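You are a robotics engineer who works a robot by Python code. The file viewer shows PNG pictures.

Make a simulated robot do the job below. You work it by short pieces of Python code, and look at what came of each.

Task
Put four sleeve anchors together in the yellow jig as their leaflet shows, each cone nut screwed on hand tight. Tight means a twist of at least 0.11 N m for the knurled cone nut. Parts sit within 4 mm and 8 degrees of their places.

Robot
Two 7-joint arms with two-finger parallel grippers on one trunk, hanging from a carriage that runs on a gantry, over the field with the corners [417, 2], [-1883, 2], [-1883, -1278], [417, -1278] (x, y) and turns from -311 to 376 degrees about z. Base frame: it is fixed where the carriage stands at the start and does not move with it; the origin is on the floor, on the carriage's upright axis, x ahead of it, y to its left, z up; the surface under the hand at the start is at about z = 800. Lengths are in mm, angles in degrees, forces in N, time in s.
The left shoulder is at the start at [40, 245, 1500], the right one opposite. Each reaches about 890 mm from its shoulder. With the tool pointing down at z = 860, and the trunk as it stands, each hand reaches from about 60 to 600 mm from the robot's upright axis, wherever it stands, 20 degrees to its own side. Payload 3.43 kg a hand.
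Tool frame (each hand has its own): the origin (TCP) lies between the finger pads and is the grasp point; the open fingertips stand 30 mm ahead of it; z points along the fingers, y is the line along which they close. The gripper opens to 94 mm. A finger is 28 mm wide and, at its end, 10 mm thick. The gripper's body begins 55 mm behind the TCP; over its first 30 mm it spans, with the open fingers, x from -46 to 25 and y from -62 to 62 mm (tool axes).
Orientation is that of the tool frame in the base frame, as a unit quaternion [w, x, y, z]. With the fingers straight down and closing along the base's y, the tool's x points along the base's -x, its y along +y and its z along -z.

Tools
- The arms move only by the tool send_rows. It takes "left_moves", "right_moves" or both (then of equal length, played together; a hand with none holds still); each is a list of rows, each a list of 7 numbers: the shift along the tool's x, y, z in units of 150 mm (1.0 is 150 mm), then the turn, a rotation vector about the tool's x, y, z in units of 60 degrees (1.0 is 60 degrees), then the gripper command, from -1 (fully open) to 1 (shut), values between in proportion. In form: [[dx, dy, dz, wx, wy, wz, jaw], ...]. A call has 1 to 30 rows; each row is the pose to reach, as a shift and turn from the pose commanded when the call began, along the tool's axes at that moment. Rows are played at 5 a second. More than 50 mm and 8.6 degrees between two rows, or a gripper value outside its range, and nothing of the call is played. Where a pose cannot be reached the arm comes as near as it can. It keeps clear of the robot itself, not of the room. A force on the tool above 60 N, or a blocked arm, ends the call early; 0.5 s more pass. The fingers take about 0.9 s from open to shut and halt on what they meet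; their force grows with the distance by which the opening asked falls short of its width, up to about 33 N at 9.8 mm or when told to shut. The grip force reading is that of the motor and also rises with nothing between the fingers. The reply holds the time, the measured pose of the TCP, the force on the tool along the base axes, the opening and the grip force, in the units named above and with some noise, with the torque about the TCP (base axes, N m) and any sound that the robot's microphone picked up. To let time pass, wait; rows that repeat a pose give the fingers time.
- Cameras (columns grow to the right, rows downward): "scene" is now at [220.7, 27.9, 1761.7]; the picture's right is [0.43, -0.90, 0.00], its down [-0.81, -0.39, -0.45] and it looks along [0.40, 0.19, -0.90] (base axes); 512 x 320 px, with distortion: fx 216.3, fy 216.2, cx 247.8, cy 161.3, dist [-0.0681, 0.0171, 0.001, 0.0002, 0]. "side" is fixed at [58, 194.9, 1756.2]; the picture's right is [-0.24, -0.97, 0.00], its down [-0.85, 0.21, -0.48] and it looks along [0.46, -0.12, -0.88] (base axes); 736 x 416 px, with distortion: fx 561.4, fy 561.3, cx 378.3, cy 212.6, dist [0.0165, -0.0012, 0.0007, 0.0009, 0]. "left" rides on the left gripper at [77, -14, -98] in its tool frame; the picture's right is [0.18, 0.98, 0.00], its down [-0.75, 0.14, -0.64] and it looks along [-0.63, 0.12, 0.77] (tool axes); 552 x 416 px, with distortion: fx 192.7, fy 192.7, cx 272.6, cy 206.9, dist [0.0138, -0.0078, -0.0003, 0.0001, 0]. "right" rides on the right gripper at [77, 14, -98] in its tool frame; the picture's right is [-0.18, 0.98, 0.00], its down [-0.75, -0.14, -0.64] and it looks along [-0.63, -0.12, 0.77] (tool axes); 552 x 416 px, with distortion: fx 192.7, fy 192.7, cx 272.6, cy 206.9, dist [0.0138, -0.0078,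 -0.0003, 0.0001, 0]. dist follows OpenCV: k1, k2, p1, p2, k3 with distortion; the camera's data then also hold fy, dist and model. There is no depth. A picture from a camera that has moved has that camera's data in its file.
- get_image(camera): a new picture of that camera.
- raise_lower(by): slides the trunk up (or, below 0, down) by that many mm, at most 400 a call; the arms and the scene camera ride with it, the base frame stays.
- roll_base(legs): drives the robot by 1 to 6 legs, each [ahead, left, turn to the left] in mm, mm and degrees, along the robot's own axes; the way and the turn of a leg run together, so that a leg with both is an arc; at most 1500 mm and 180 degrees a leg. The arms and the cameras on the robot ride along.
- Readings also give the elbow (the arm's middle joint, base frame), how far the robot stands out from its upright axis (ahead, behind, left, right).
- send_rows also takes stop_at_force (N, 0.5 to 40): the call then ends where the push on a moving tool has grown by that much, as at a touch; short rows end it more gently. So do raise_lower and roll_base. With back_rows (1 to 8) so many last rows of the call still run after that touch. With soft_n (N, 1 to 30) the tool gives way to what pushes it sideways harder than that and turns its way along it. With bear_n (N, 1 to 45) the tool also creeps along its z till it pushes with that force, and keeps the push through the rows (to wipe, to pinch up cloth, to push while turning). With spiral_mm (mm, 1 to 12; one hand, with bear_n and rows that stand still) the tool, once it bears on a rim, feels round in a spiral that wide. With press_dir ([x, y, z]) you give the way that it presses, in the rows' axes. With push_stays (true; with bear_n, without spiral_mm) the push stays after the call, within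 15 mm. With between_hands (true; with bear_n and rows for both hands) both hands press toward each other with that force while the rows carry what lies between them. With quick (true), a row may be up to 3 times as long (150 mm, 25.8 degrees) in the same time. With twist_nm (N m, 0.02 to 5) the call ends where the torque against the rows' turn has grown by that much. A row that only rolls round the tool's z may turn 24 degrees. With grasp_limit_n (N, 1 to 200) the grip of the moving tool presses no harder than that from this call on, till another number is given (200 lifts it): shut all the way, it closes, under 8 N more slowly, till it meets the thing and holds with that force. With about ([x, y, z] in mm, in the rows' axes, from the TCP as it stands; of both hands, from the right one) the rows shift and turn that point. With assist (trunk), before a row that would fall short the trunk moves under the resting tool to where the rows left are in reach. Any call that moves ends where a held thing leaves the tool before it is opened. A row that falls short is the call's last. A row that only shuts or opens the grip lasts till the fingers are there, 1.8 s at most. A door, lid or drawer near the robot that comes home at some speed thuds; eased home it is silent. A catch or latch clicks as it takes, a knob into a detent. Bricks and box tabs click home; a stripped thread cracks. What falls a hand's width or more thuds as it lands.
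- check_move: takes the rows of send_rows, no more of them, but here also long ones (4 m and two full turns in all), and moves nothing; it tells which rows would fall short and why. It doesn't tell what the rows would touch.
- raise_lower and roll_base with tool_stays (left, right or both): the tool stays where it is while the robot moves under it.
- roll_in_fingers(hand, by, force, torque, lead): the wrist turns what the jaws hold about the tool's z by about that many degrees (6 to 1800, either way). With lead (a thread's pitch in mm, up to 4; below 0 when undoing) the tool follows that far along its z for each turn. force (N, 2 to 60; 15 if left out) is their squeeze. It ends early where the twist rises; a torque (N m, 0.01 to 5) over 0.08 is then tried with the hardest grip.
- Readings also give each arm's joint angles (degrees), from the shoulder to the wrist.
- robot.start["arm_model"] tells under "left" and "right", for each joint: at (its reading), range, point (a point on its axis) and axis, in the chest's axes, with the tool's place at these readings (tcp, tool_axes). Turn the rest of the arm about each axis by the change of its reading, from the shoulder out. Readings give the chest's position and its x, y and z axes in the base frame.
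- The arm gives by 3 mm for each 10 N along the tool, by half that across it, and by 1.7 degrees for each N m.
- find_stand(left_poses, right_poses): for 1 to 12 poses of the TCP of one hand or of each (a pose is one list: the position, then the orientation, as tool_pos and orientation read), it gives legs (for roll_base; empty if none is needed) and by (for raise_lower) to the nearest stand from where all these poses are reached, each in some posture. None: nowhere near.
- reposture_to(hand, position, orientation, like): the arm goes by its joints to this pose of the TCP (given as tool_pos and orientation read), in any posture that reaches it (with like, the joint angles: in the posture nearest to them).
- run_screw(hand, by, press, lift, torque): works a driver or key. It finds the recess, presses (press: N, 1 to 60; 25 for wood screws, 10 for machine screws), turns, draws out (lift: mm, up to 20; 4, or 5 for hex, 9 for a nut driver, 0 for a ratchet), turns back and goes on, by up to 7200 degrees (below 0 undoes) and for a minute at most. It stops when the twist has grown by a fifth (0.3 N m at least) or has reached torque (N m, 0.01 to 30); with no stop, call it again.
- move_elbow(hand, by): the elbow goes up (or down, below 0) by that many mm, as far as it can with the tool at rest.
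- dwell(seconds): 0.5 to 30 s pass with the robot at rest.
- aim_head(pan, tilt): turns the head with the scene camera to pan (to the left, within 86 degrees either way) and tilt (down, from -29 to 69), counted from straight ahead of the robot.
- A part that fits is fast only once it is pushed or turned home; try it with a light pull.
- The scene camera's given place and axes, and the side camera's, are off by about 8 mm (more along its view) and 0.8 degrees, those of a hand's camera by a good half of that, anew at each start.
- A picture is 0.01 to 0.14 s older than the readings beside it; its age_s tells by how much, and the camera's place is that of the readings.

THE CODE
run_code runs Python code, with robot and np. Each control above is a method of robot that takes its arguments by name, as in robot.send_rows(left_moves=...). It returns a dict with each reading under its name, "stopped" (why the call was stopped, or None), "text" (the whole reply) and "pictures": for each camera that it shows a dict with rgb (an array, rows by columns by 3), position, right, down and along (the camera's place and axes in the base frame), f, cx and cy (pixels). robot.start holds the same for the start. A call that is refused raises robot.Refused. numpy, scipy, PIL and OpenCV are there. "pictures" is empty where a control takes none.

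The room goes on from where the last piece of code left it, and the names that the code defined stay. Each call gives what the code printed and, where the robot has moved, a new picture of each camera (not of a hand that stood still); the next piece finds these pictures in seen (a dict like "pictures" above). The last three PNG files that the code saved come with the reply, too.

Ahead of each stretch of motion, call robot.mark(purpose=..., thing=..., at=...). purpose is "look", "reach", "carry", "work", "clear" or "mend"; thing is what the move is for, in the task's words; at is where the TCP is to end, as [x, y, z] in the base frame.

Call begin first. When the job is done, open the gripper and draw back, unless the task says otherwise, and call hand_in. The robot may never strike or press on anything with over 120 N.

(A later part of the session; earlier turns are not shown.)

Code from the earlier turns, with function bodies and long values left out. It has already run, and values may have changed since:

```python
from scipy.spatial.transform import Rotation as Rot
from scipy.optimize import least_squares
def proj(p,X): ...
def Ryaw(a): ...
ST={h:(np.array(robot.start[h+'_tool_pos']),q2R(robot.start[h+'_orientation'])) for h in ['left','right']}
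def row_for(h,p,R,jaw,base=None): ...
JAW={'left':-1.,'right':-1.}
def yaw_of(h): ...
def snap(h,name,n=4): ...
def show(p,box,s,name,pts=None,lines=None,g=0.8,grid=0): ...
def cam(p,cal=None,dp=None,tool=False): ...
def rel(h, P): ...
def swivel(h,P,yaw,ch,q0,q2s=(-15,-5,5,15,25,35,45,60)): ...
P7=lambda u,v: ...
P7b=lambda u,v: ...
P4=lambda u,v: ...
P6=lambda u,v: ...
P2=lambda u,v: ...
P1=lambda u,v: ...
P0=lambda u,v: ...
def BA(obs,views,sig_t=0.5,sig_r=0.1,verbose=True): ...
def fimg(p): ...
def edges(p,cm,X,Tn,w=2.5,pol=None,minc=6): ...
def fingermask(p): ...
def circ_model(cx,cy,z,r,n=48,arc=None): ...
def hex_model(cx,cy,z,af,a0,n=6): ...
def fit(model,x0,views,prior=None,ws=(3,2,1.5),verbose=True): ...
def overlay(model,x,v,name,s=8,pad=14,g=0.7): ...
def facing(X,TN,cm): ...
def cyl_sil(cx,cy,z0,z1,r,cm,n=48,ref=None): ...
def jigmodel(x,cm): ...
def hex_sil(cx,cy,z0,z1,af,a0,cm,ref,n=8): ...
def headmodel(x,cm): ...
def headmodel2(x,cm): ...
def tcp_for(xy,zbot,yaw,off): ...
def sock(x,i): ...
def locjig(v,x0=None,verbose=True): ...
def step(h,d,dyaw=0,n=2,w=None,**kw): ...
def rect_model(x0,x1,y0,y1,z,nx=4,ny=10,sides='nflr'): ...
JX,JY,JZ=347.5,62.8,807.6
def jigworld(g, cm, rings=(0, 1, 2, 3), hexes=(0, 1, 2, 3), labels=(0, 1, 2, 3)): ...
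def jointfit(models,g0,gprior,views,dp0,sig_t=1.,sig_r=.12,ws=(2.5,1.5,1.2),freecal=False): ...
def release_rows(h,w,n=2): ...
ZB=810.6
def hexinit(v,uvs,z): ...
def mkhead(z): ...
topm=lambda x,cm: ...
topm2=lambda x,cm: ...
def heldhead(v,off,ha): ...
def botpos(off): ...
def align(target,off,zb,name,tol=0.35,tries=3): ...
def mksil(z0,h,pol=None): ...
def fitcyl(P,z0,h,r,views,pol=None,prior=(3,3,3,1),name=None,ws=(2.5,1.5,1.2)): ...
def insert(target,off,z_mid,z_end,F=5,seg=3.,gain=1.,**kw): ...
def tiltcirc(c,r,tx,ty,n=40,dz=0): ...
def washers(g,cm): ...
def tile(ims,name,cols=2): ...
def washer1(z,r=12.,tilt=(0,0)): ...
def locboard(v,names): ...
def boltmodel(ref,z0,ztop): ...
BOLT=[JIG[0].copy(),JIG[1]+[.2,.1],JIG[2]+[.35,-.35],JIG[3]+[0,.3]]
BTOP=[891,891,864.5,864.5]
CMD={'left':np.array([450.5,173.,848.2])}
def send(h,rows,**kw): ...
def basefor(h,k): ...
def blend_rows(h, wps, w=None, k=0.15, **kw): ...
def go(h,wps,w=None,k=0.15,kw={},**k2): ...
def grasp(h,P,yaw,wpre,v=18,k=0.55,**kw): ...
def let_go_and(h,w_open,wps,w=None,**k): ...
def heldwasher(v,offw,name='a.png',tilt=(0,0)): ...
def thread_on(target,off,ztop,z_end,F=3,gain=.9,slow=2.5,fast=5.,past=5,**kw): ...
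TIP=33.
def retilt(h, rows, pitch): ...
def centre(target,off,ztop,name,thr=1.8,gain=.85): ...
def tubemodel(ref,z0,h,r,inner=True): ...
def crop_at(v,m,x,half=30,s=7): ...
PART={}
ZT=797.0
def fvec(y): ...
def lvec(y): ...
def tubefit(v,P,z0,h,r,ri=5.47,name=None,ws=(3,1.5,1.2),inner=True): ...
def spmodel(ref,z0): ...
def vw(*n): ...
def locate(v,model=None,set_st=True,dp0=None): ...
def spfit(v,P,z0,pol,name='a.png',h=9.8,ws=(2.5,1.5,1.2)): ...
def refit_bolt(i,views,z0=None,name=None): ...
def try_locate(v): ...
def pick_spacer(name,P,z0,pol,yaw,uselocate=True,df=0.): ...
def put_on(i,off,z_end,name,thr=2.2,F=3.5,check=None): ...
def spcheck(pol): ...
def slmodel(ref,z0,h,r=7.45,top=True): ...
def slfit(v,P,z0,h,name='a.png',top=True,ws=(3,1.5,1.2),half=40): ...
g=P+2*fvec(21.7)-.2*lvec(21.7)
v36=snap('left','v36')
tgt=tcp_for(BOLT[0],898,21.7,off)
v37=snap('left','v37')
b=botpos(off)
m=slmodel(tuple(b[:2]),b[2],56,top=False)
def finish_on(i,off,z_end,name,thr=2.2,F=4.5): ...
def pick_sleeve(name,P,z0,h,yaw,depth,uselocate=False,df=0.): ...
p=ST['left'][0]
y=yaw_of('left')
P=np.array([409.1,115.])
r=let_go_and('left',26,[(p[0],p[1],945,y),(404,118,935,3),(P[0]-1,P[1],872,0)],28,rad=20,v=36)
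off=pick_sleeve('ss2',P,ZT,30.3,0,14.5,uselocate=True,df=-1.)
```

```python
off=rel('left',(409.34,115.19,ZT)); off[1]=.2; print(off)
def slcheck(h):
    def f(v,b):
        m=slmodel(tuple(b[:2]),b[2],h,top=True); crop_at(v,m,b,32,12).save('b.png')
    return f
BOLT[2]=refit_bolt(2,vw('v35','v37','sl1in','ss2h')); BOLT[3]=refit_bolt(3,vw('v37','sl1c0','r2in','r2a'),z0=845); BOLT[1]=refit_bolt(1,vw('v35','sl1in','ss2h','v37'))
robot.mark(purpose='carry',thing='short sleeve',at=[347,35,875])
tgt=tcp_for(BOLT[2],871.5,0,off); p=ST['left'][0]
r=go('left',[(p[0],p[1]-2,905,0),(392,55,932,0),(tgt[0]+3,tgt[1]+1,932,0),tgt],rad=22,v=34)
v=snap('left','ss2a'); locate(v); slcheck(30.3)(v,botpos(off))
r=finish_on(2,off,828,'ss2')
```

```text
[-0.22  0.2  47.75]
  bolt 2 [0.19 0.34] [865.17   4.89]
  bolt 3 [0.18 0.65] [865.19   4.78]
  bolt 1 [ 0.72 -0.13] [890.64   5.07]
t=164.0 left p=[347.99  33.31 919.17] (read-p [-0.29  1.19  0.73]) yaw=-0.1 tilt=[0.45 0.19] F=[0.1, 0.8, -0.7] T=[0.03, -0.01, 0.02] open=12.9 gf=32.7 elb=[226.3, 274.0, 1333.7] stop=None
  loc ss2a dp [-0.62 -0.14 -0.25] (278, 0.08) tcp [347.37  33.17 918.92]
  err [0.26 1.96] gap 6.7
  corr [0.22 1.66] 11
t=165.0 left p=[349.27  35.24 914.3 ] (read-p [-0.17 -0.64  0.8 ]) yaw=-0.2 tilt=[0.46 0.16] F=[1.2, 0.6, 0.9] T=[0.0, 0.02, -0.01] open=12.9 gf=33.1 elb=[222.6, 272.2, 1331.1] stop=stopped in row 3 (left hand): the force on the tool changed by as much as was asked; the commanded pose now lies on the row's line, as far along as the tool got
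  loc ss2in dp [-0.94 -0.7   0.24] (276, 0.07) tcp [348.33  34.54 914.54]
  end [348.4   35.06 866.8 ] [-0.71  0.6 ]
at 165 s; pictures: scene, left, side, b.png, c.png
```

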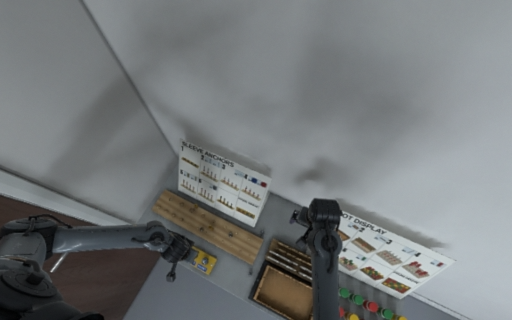

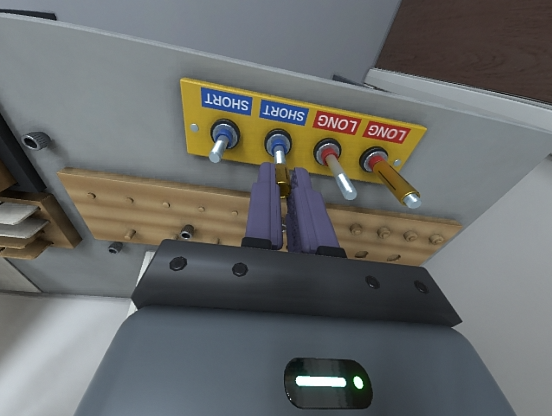

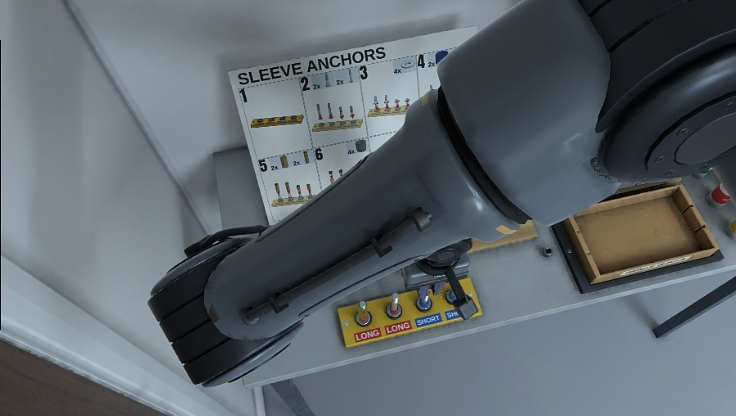

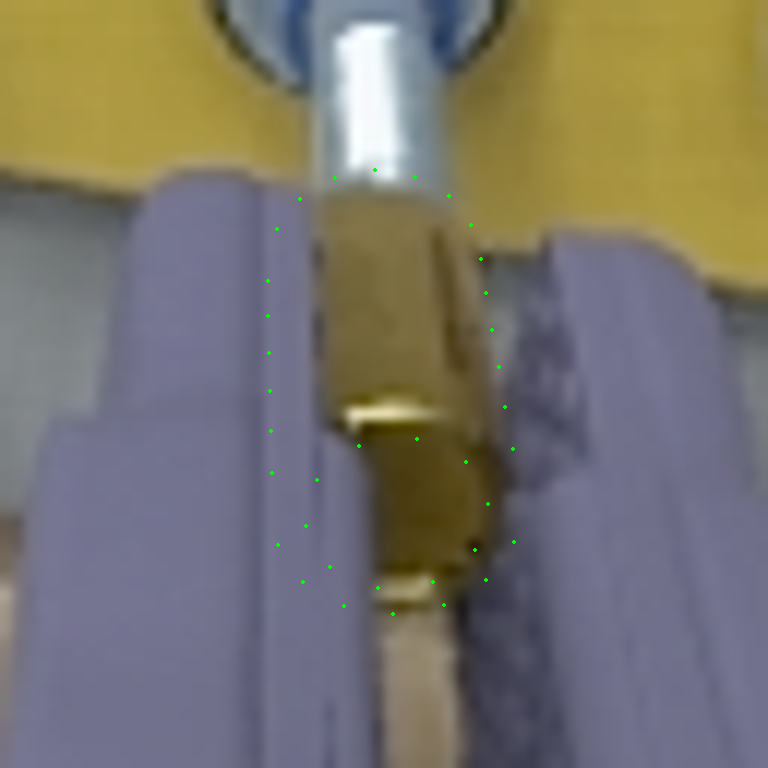

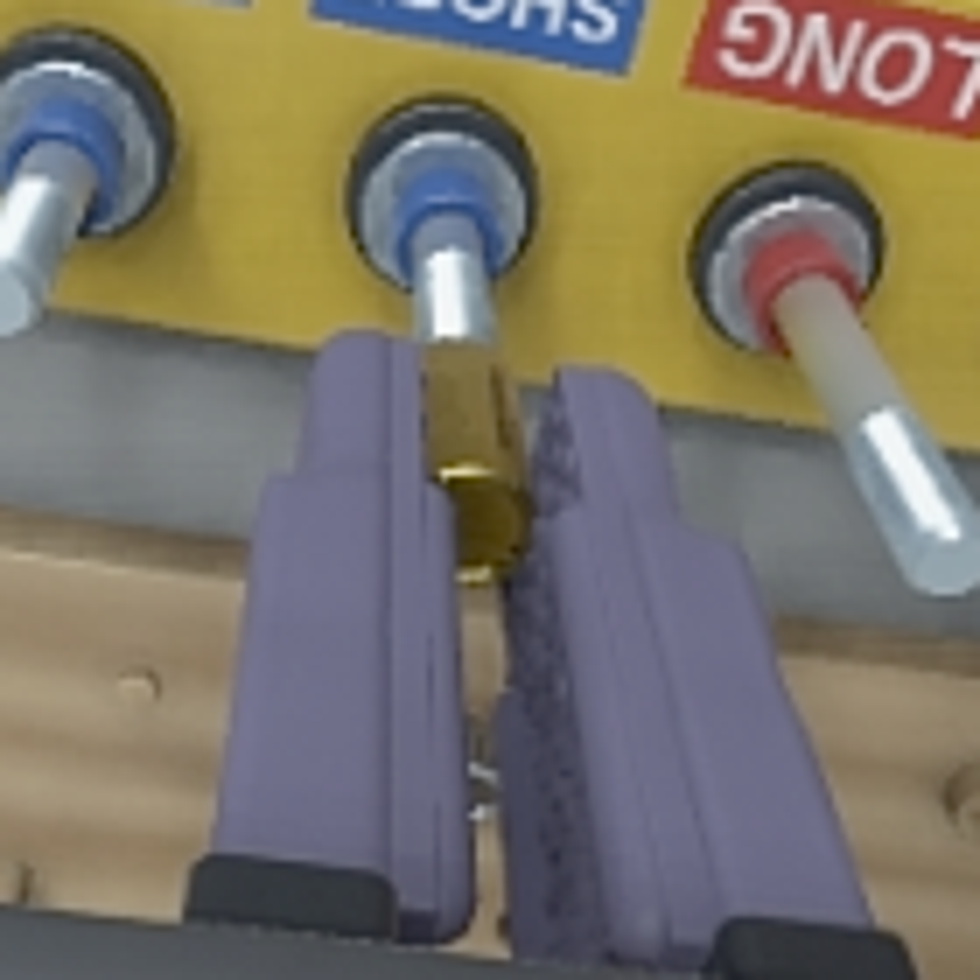

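```python
def heldtube(v,off,h,r=7.45,name='a.png',pol=(-.3,.1,.95)):
    # fit in the tool frame: bottom centre x, top centre x, common y; bottom z fixed
    cm=cam(v,tool=True); cp_=cm['position']; a=np.degrees(np.arctan2(off[1]-cp_[1],off[0]-cp_[0]))
    def m(x):
        B=np.array([x[0],x[2],off[2]]); Tt=np.array([x[1],x[2],off[2]-h]); tl=np.degrees(np.arctan2(x[0]-x[1],h)); R=Rot.from_euler('y',tl,degrees=True).as_matrix()
        def c(C,rr,n,arc):
            X,TN=circ_model(0,0,0,rr,n,arc); return X@R.T+C,TN@R.T
        return [(*c(B,r,16,(a+140,a+220)),pol),(*c(Tt,5.5,10,(a+150,a+210)),(.6,.6,.5)),(*c(Tt,5.5,10,(a-35,a+25)),(.6,.6,.5)),(*c(Tt,r,10,(a-30,a+25)),None)]
    x=np.array([off[0],off[0],off[1]]); x0=x.copy()
    for w in (2.5,1.5,1.2):
        E=[edges(v,cm,X,TN,w,p_) for X,TN,p_ in m(x)]
        x=least_squares(lambda x:np.r_[np.concatenate([((proj(cm,X)-e)*n).sum(1)[ok] for (X,_,_),(e,n,ok) in zip(m(x),E)]),(x-x0)/[3,3,.25]],x,loss='cauchy',f_scale=.35).x
    uv=np.concatenate([proj(cm,X) for X,_,_ in m(x)]); show(v,(255,145,315,215),14,name,pts=uv,g=.65)
    print('  held tube bottom x %.2f top x %.2f y %.2f tilt %.1f'%(*x,np.degrees(np.arctan2(x[0]-x[1],h))),[int(ok.sum()) for _,_,ok in E]); return x
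heldtube(vw('ss2g')[0],off,30.3,name='b.png'); heldtube(vw('ss2a')[0],off,30.3,name='c.png'); xt=heldtube(vw('ss2in')[0],off,30.3)
heldtube(vw('v37')[0],np.array([2.4,.2,64.22]),56,name='d.png'); import os; os.remove('d.png')
```

```text
held tube bottom x -1.37 top x 0.90 y 0.18 tilt -4.3 [12, 8, 7, 4]
  held tube bottom x -1.38 top x 0.93 y 0.19 tilt -4.4 [12, 7, 4, 4]
  held tube bottom x -1.39 top x 0.92 y 0.19 tilt -4.4 [12, 7, 5, 4]
  held tube bottom x 2.44 top x 3.00 y 0.86 tilt -0.6 [15, 7, 9, 4]
at 165 s; pictures: b.png, c.png, a.png
```

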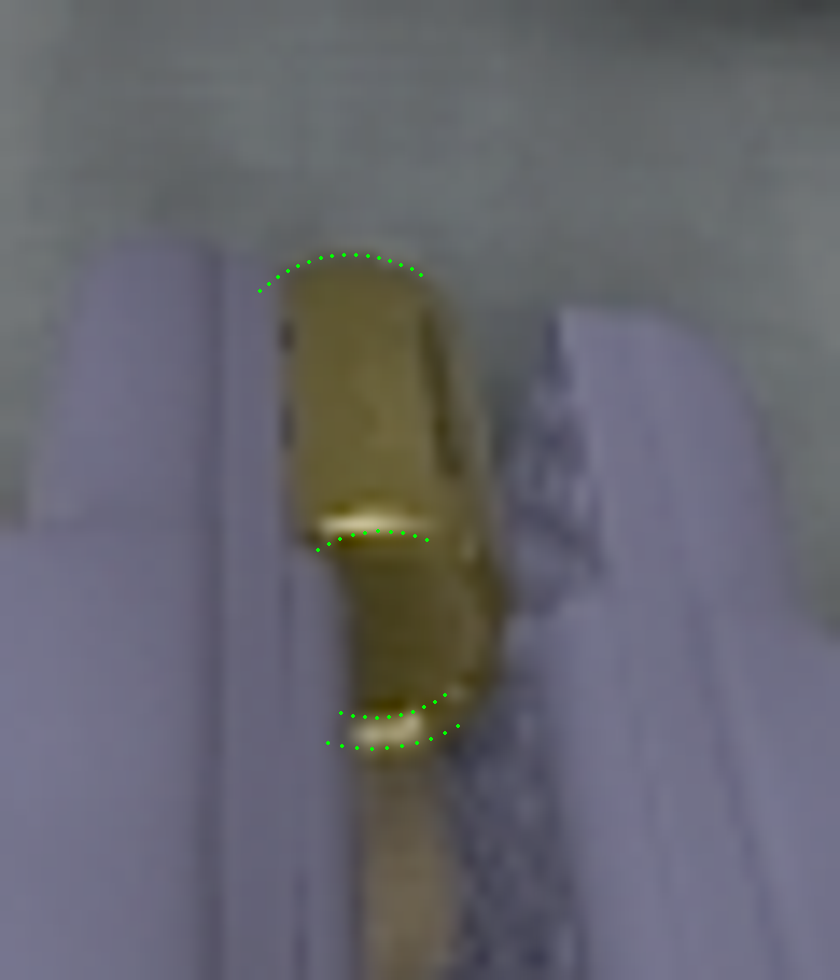

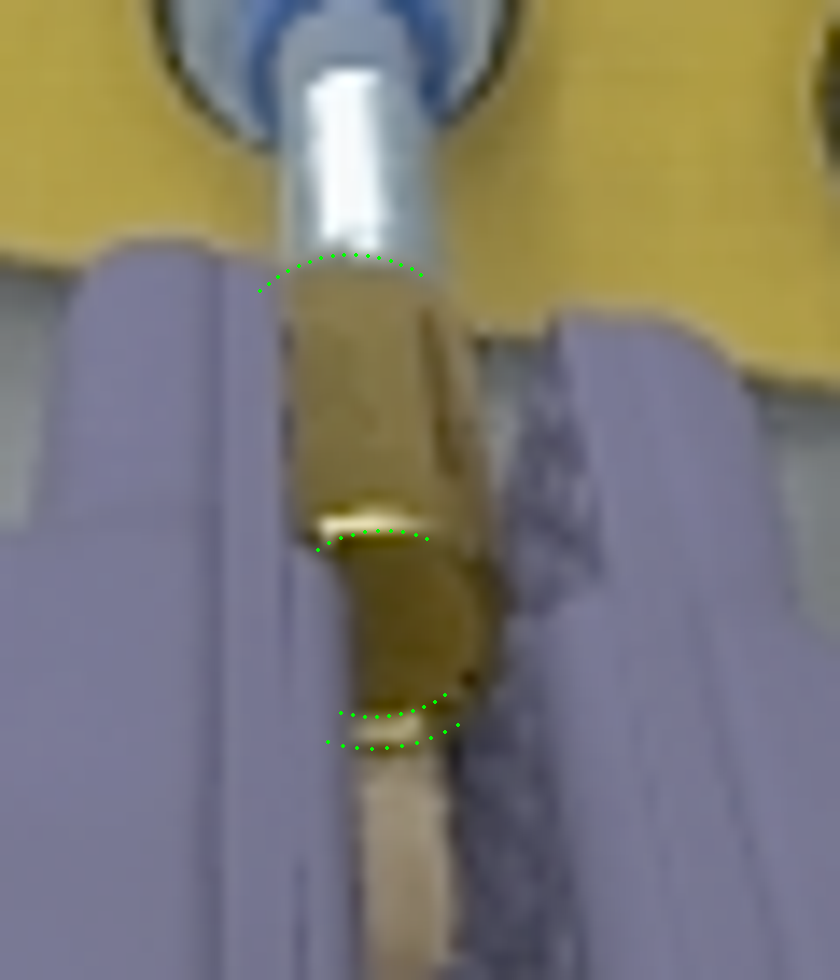

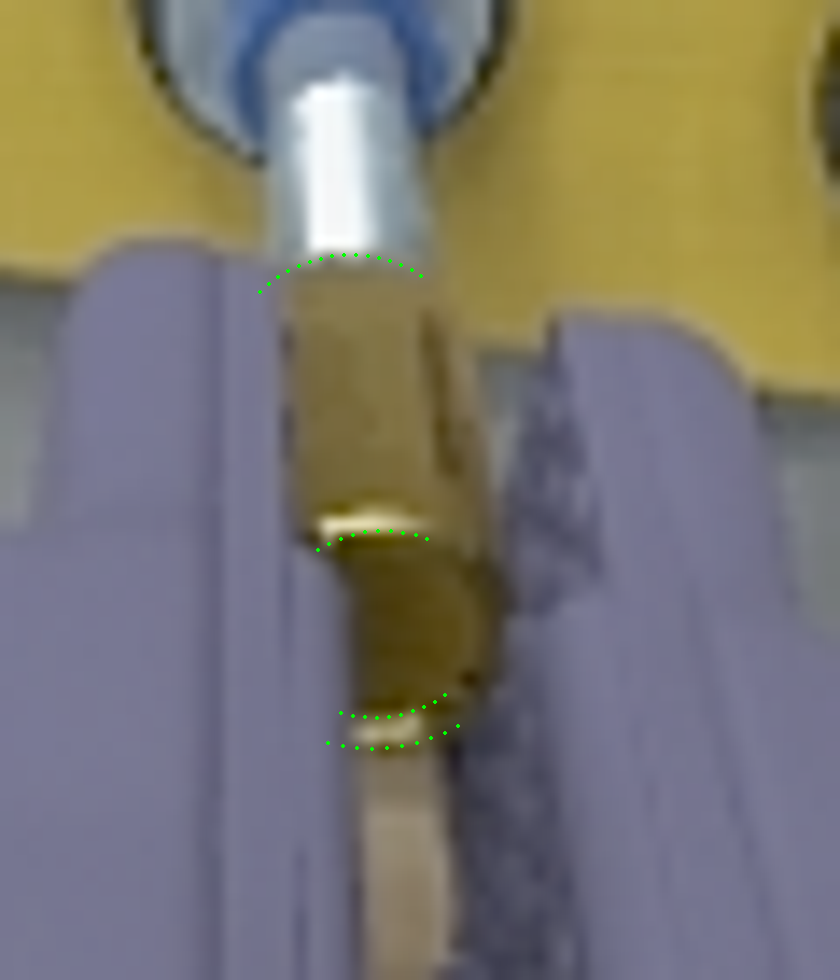

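```python
off=np.array([-1.38,.2,47.75])
def set_over(target,off,zb,pitch,yaw=None,n=3,gain=1.):
    p,R=ST['left']; b=botpos(off); y=yaw_of('left') if yaw is None else yaw
    Rg=Ryaw(y)*Rot.from_euler('y',pitch,degrees=True); bg=np.r_[b[:2]+(np.array(target)-b[:2])*gain,zb]; dR=(Rg*R.inv()).as_rotvec(); rows=[]
    for k in range(1,n+1):
        Rk=Rot.from_rotvec(dR*k/n)*R; rows.append([float(x) for x in row_for('left',b+(bg-b)*k/n-Rk.apply(off),Rk,JAW['left'])])
    return send('left',rows)
print(botpos(off),BOLT[2])
robot.mark(purpose='mend',thing='short sleeve',at=[351,35,875])
set_over(BOLT[2],off,868.3,4.0,gain=.85); v=snap('left','ss2r'); locate(v); print(BOLT[2]-botpos(off)[:2],botpos(off)[2])
robot.mark(purpose='carry',thing='short sleeve',at=[351,35,875])
r=finish_on(2,off,828,'ss2b')
```

```text
[349.57  35.06 866.79] [347.69  35.66]
t=166.1 left p=[350.69  36.49 917.26] (read-p [ 0.01 -0.99 -0.46]) yaw=-0.2 tilt=[-0.23  4.05] F=[-0.1, -0.2, 0.2] T=[0.0, 0.01, -0.01] open=12.9 gf=33.2 elb=[230.0, 266.7, 1324.7] stop=None
  loc ss2r dp [-1.08 -0.7  -0.41] (278, 0.07) tcp [349.61  35.79 916.84]
[ 0.08 -0.08] 869.1148330770483
  err [ 0.08 -0.08] gap 4.6
  corr [ 0.07 -0.07] 11
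t=169.1 left p=[350.23  36.28 876.63] (read-p [1.57 0.32 1.57]) yaw=-0.2 tilt=[-0.16  4.26] F=[0.2, -1.6, 1.6] T=[0.02, 0.0, 0.0] open=12.9 gf=32.3 elb=[229.3, 250.1, 1308.8] stop=stopped in row 11 (left hand): the force on the tool changed by as much as was asked; the commanded pose now lies on the row's line, as far along as the tool got
  loc ss2bin dp [ 0.42 -0.34  0.02] (261, 0.08) tcp [350.65  35.94 876.65]
  end [348.48  35.94 828.93] [-0.79 -0.28]
at 169 s; pictures: scene, left, side, c.png
```

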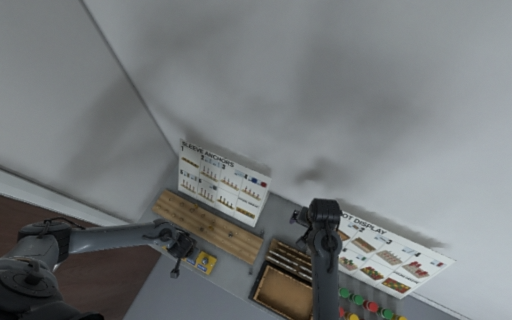

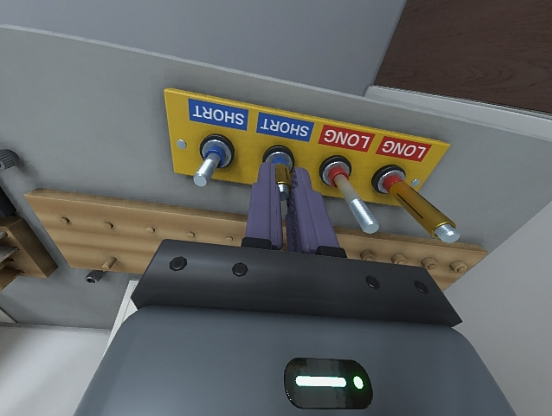

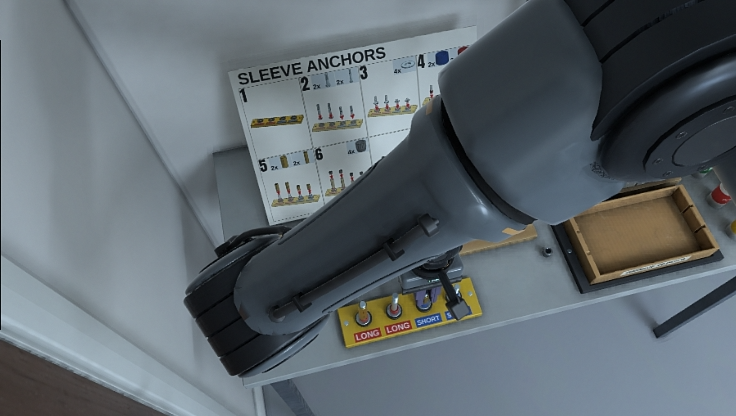

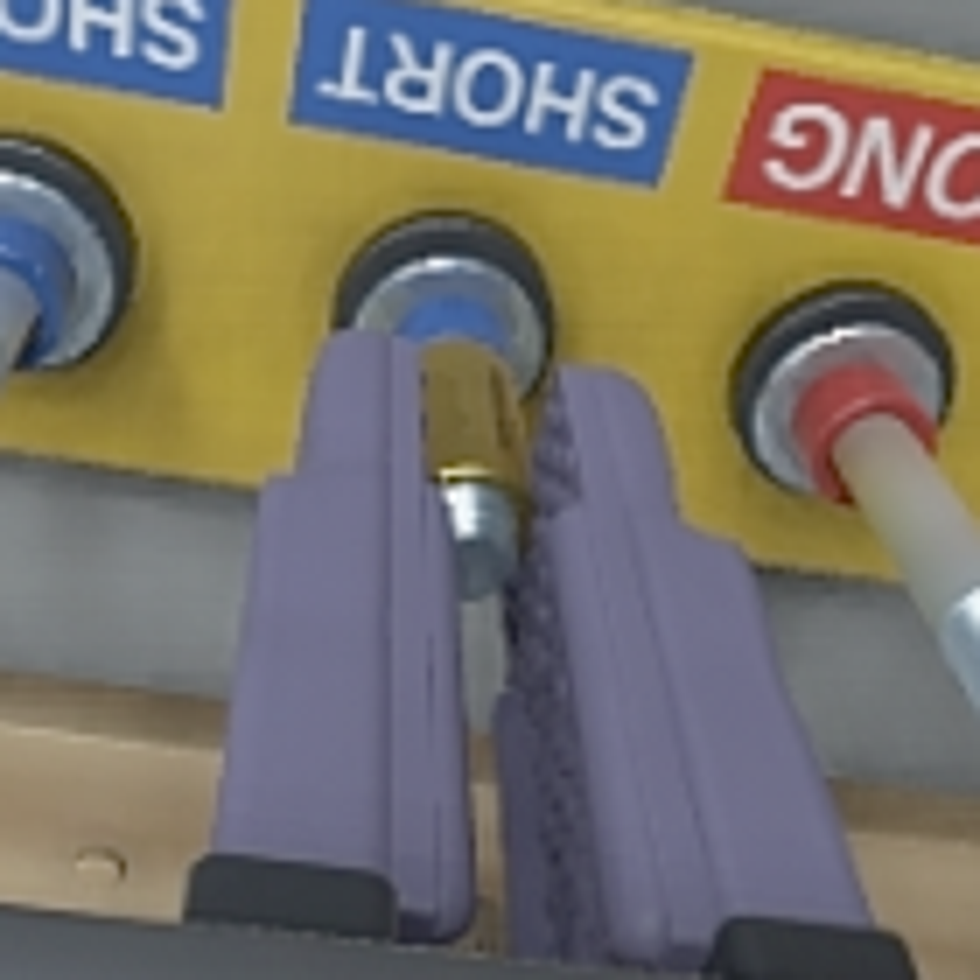

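```python
def pick_sleeve(name,P,z0,h,yaw,depth,df=0.):
    v=snap('left',name+'h')
    x=slfit(v,P,z0,h,'a.png',ws=(5,2.5,1.2)); print('  e',ST['left'][0]-CMD['left'])
    assert np.linalg.norm(x-ST['left'][0][:2])<7
    g=x+df*fvec(yaw)-.2*lvec(yaw)
    r=grasp('left',(g[0],g[1],z0+h-depth+TIP),yaw,25,v=17)
    v2_=snap('left',name+'g'); assert 11.5<r['left_opening']<16
    off=rel('left',(*x,z0)); print('  expected',off); off[1]=.2
    xt=heldtube(v2_,off,h,name='b.png'); return off,xt
p=ST['left'][0]; y=yaw_of('left'); P=PART['sl2'][:2]
robot.mark(purpose='reach',thing='long sleeve',at=[478,21,878])
r=let_go_and('left',26,[(p[0],p[1],922,y),(465,22,925,0),(P[0],P[1],908,0)],28,rad=20,v=36)
off,xt=pick_sleeve('sl2',P,ZB,56,0,22)
```

```text
t=171.6 left p=[478.32  21.15 909.19] (read-p [-0.02  0.55  0.71]) yaw=0.1 tilt=[0.33 0.14] F=[0.4, 0.9, 0.1] T=[0.01, 0.01, -0.01] open=26.6 gf=0.1 elb=[285.5, 222.4, 1287.5] stop=None
  fit [477.75  21.21] n 88 med 0.23
  e [ 0.02 -0.41  1.2 ]
t=173.2 left p=[477.89  23.85 876.9 ] (read-p [ 1.31 -1.35  1.2 ]) yaw=0.1 tilt=[-0.27 -0.12] F=[0.9, 0.4, 0.0] T=[0.03, -0.02, -0.03] open=13.2 gf=33.0 elb=[286.5, 212.6, 1283.7] stop=None
  expected [ 0.29 -2.32 66.31]
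  held tube bottom x -0.71 top x -0.07 y 0.49 tilt -0.7 [16, 5, 6, 5]
at 173 s; pictures: scene, left, side, a.png, b.png
```

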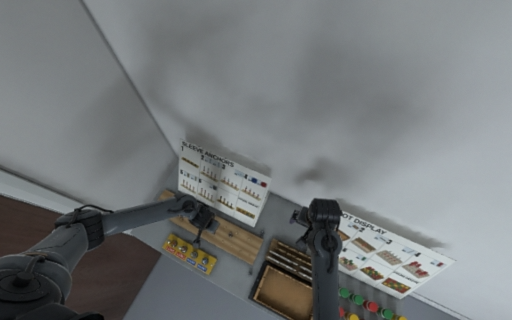

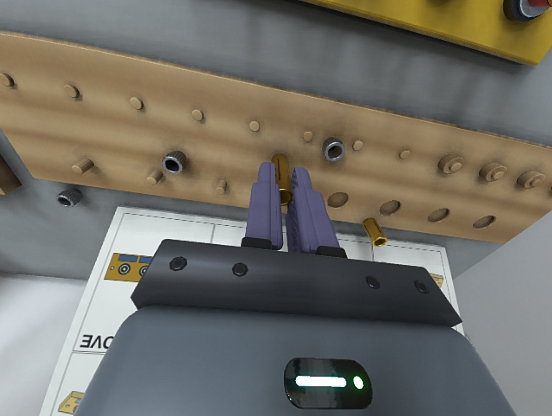

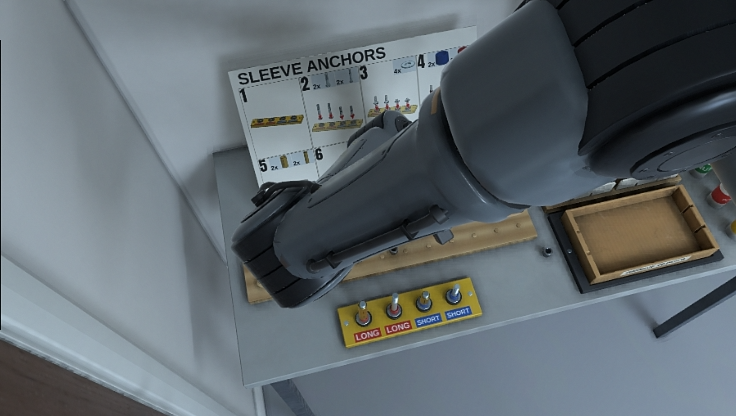

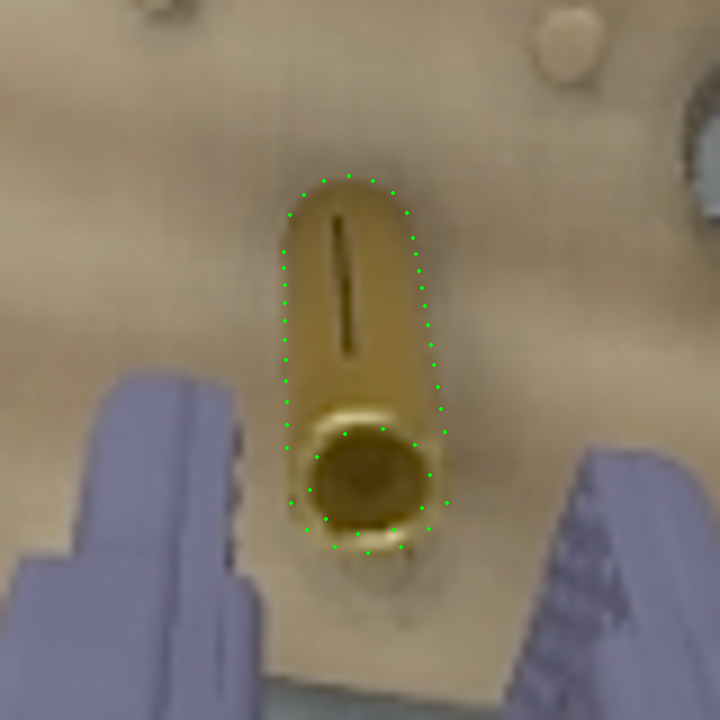

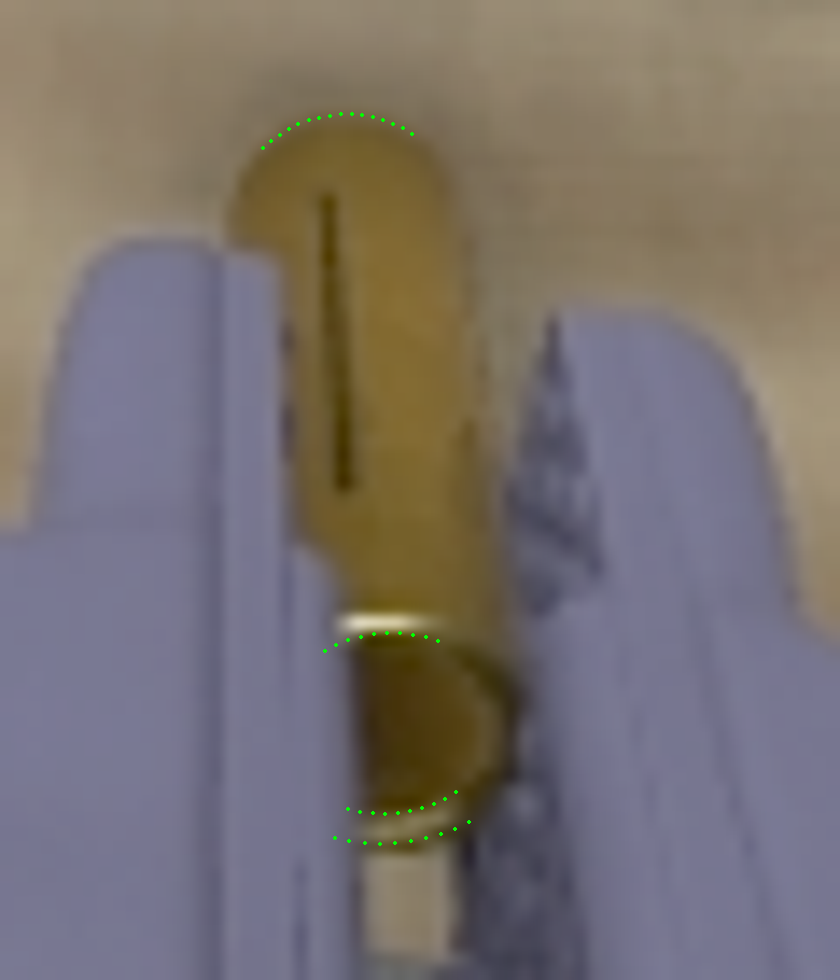

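```python
off=np.array([-.7,.25,off[2]])
robot.mark(purpose='carry',thing='long sleeve',at=[347,90,893])
tgt=tcp_for(BOLT[1],898,0,off); p=ST['left'][0]
r=go('left',[(p[0]-2,p[1]+1,935,0),(385,72,978,0),(tgt[0]+2,tgt[1]-1,976,0),tgt],rad=22,v=36)
v=snap('left','sl2a'); locate(v); xt=heldtube(v,off,56,name='b.png'); assert abs(xt[0]-off[0])<.8
off[0]=xt[0]
r=finish_on(1,off,828,'sl2',thr=1.9)
```

```text
t=175.2 left p=[347.69  87.46 963.79] (read-p [-0.79  0.44  2.81]) yaw=0.2 tilt=[0.08 0.1 ] F=[0.2, -0.5, 0.2] T=[0.02, -0.01, 0.03] open=13.2 gf=33.2 elb=[214.6, 311.9, 1384.8] stop=None
  loc sl2a dp [-0.92  0.71  2.09] (276, 0.08) tcp [346.77  88.17 965.89]
  held tube bottom x -0.91 top x -0.10 y 0.32 tilt -0.8 [16, 5, 6, 4]
  err [0.66 1.68] gap 8.6
  corr [0.56 1.43] 17
t=177.7 left p=[347.11  89.74 932.23] (read-p [ 1.39 -0.74  1.07]) yaw=0.1 tilt=[0.11 0.15] F=[-0.1, 0.1, -0.7] T=[-0.03, -0.01, 0.0] open=13.2 gf=33.5 elb=[210.8, 300.8, 1368.3] stop=stopped in row 10 (left hand): the force on the tool changed by as much as was asked; the commanded pose now lies on the row's line, as far along as the tool got
  loc sl2in dp [0.29 0.87 0.91] (278, 0.08) tcp [347.4   90.61 933.14]
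  end [348.14  90.93 866.83] [ 0.09 -0.78]
at 178 s; pictures: scene, left, side, b.png, c.png
```

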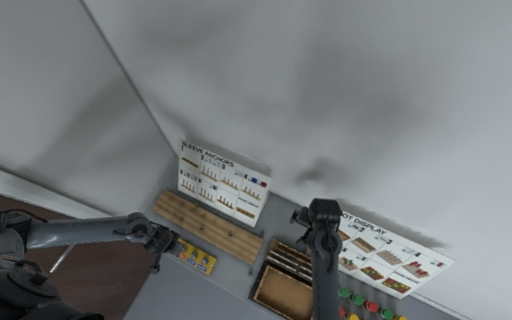

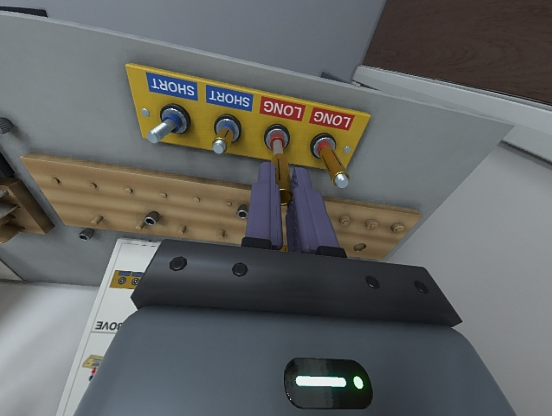

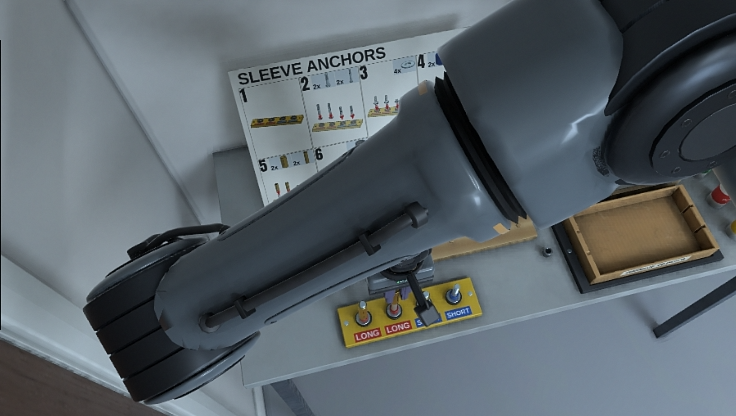

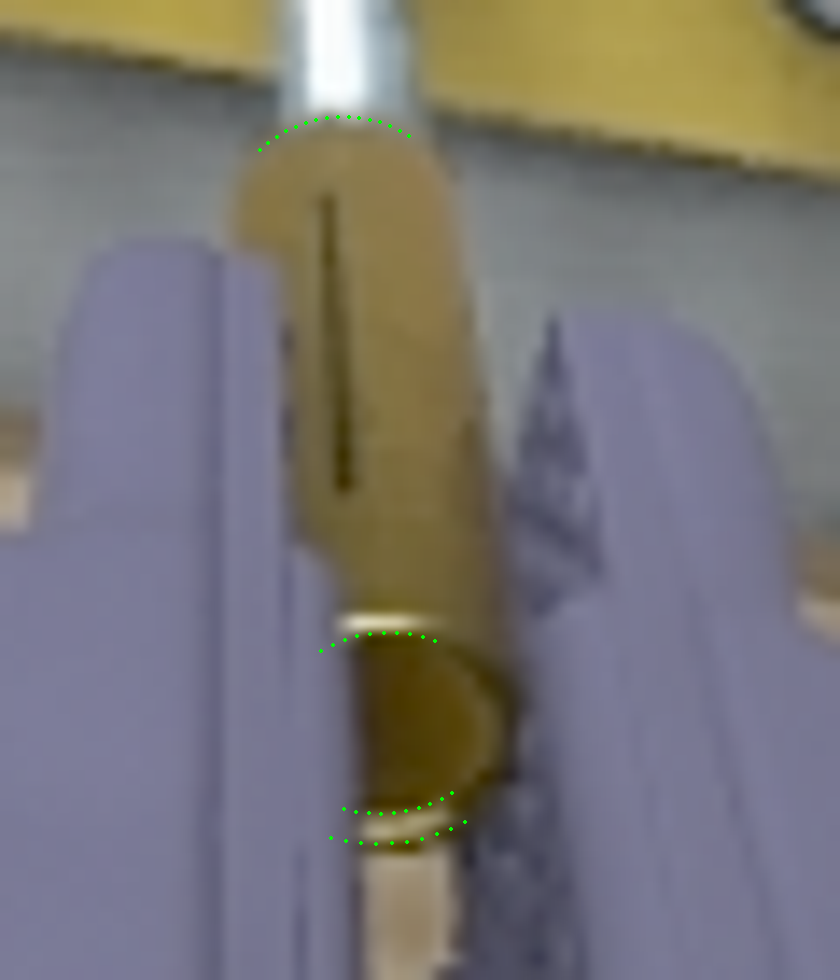

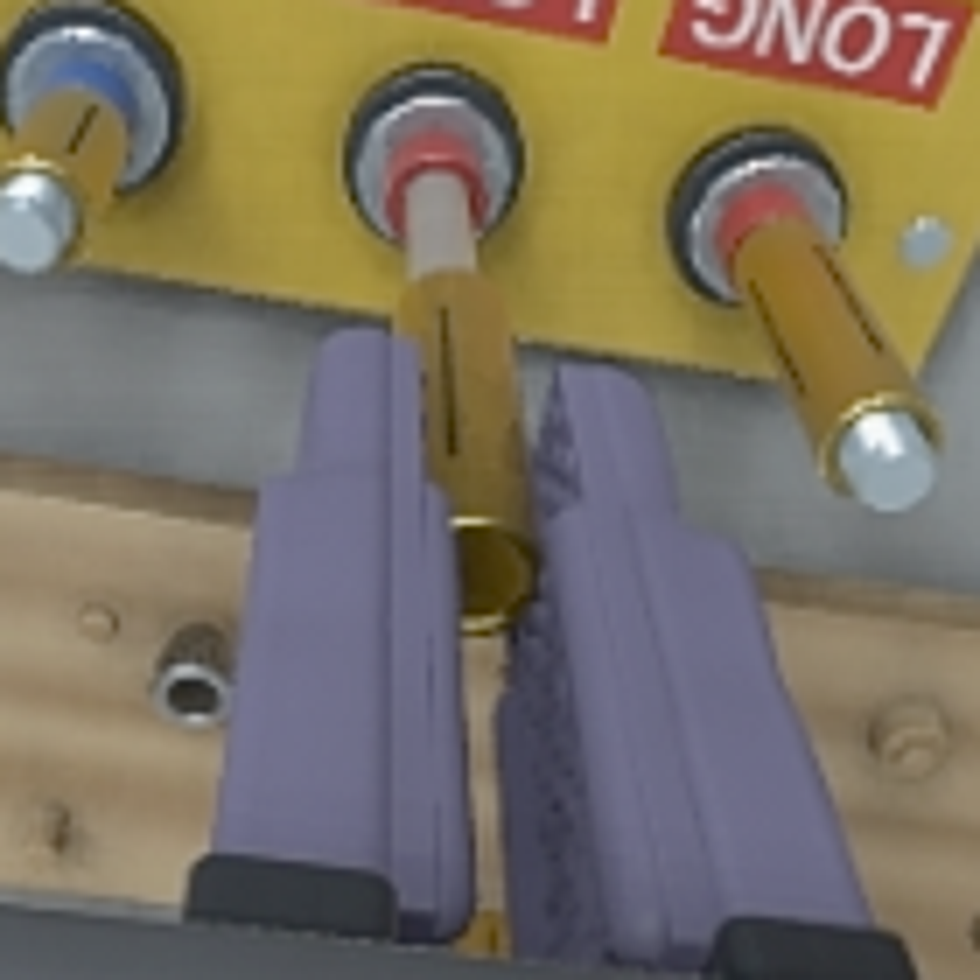

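```python
r=thread_on(BOLT[1],off,867,828,gain=.9,F=5)
v=snap('left','sl2in2'); locate(v); print('  end',botpos(off),BOLT[1]-botpos(off)[:2]); show(v,(215,115,355,255),7,'c.png',g=.7)
```

```text
corr [ 0.08 -0.71] 10
t=180.0 left p=[348.13  89.18 894.37] (read-p [1.07 1.32 1.13]) yaw=0.1 tilt=[ 0.07 -0.04] F=[-1.2, -2.4, -0.8] T=[-0.11, 0.11, -0.06] open=13.2 gf=32.9 elb=[208.9, 286.0, 1344.3] stop=None
  loc sl2in2 dp [-0.48  1.18  0.73] (267, 0.07) tcp [347.65  90.36 895.1 ]
  end [348.6   90.62 828.79] [-0.37 -0.48]
at 180 s; pictures: scene, left, side, c.png
```

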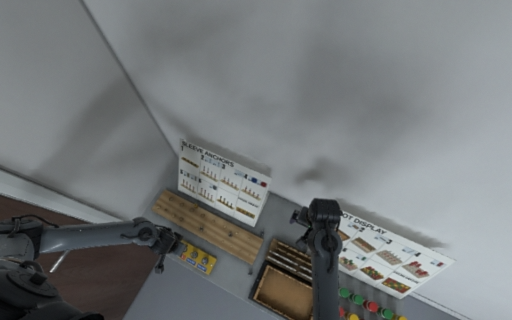

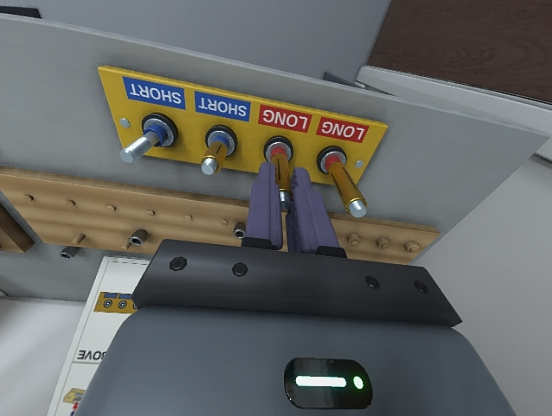

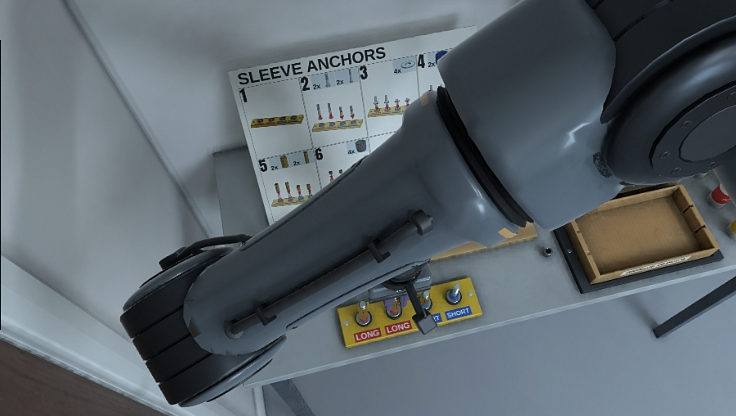

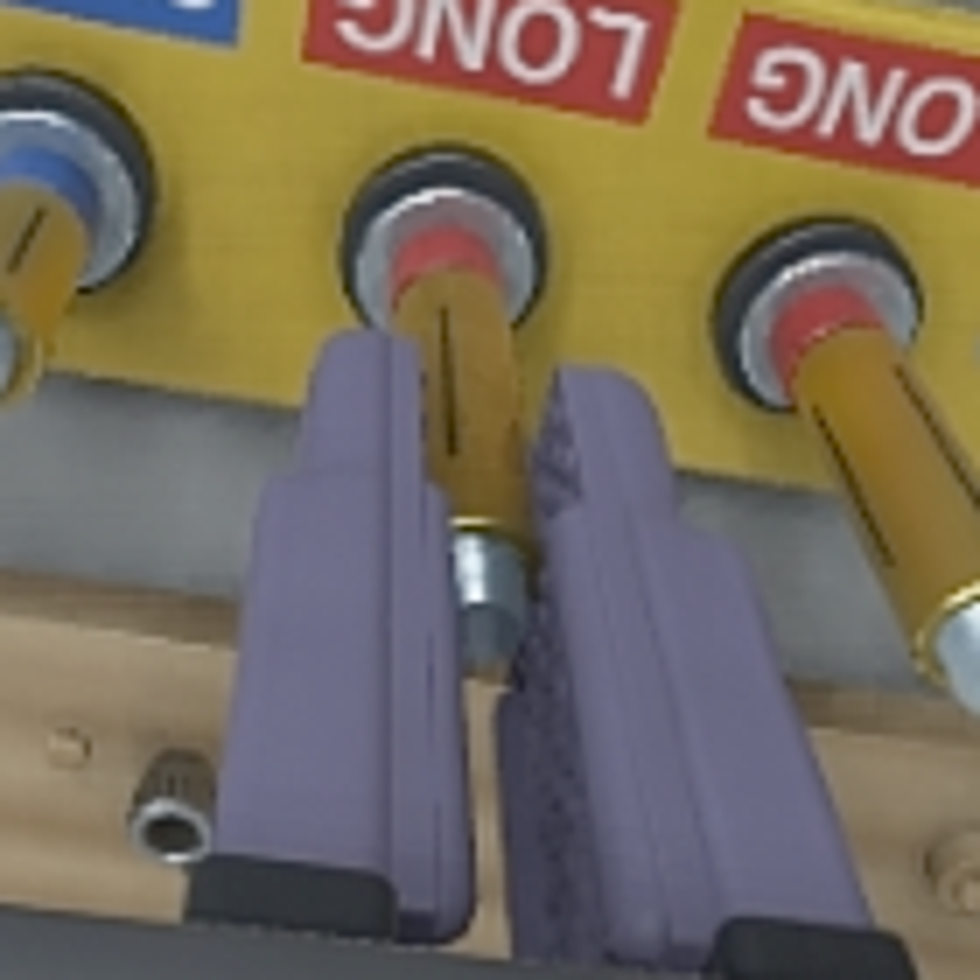

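```python
p=ST['left'][0]; y=yaw_of('left'); P=PART['ss'][:2]
robot.mark(purpose='reach',thing='short sleeve',at=[536,140,853])
r=let_go_and('left',26,[(p[0],p[1],946,y),(520,135,925,0),(P[0],P[1]+1,883,0)],28,rad=20,v=38)
off,xt=pick_sleeve('ss',P,ZB,30.3,0,21)
```

```text
t=182.9 left p=[539.53 141.67 884.95] (read-p [ 1.47 -0.97  0.45]) yaw=0.1 tilt=[-0.17  0.08] F=[0.3, 0.4, 0.1] T=[0.01, -0.02, 0.0] open=27.9 gf=0.0 elb=[312.4, 233.3, 1313.0] stop=None
  fit [535.72 140.39] n 72 med 0.18
  e [3.54 1.23 2.12]
t=184.5 left p=[534.21 138.73 853.29] (read-p [ 2.59 -0.33  1.11]) yaw=0.1 tilt=[ 0.08 -0.42] F=[-0.5, 0.2, 0.7] T=[0.0, -0.03, -0.01] open=13.8 gf=33.4 elb=[317.0, 218.1, 1294.7] stop=None
  expected [-1.19  1.6  42.7 ]
  held tube bottom x -0.75 top x 0.52 y 0.22 tilt -2.4 [12, 7, 6, 3]
at 185 s; pictures: scene, left, side, a.png, b.png
```

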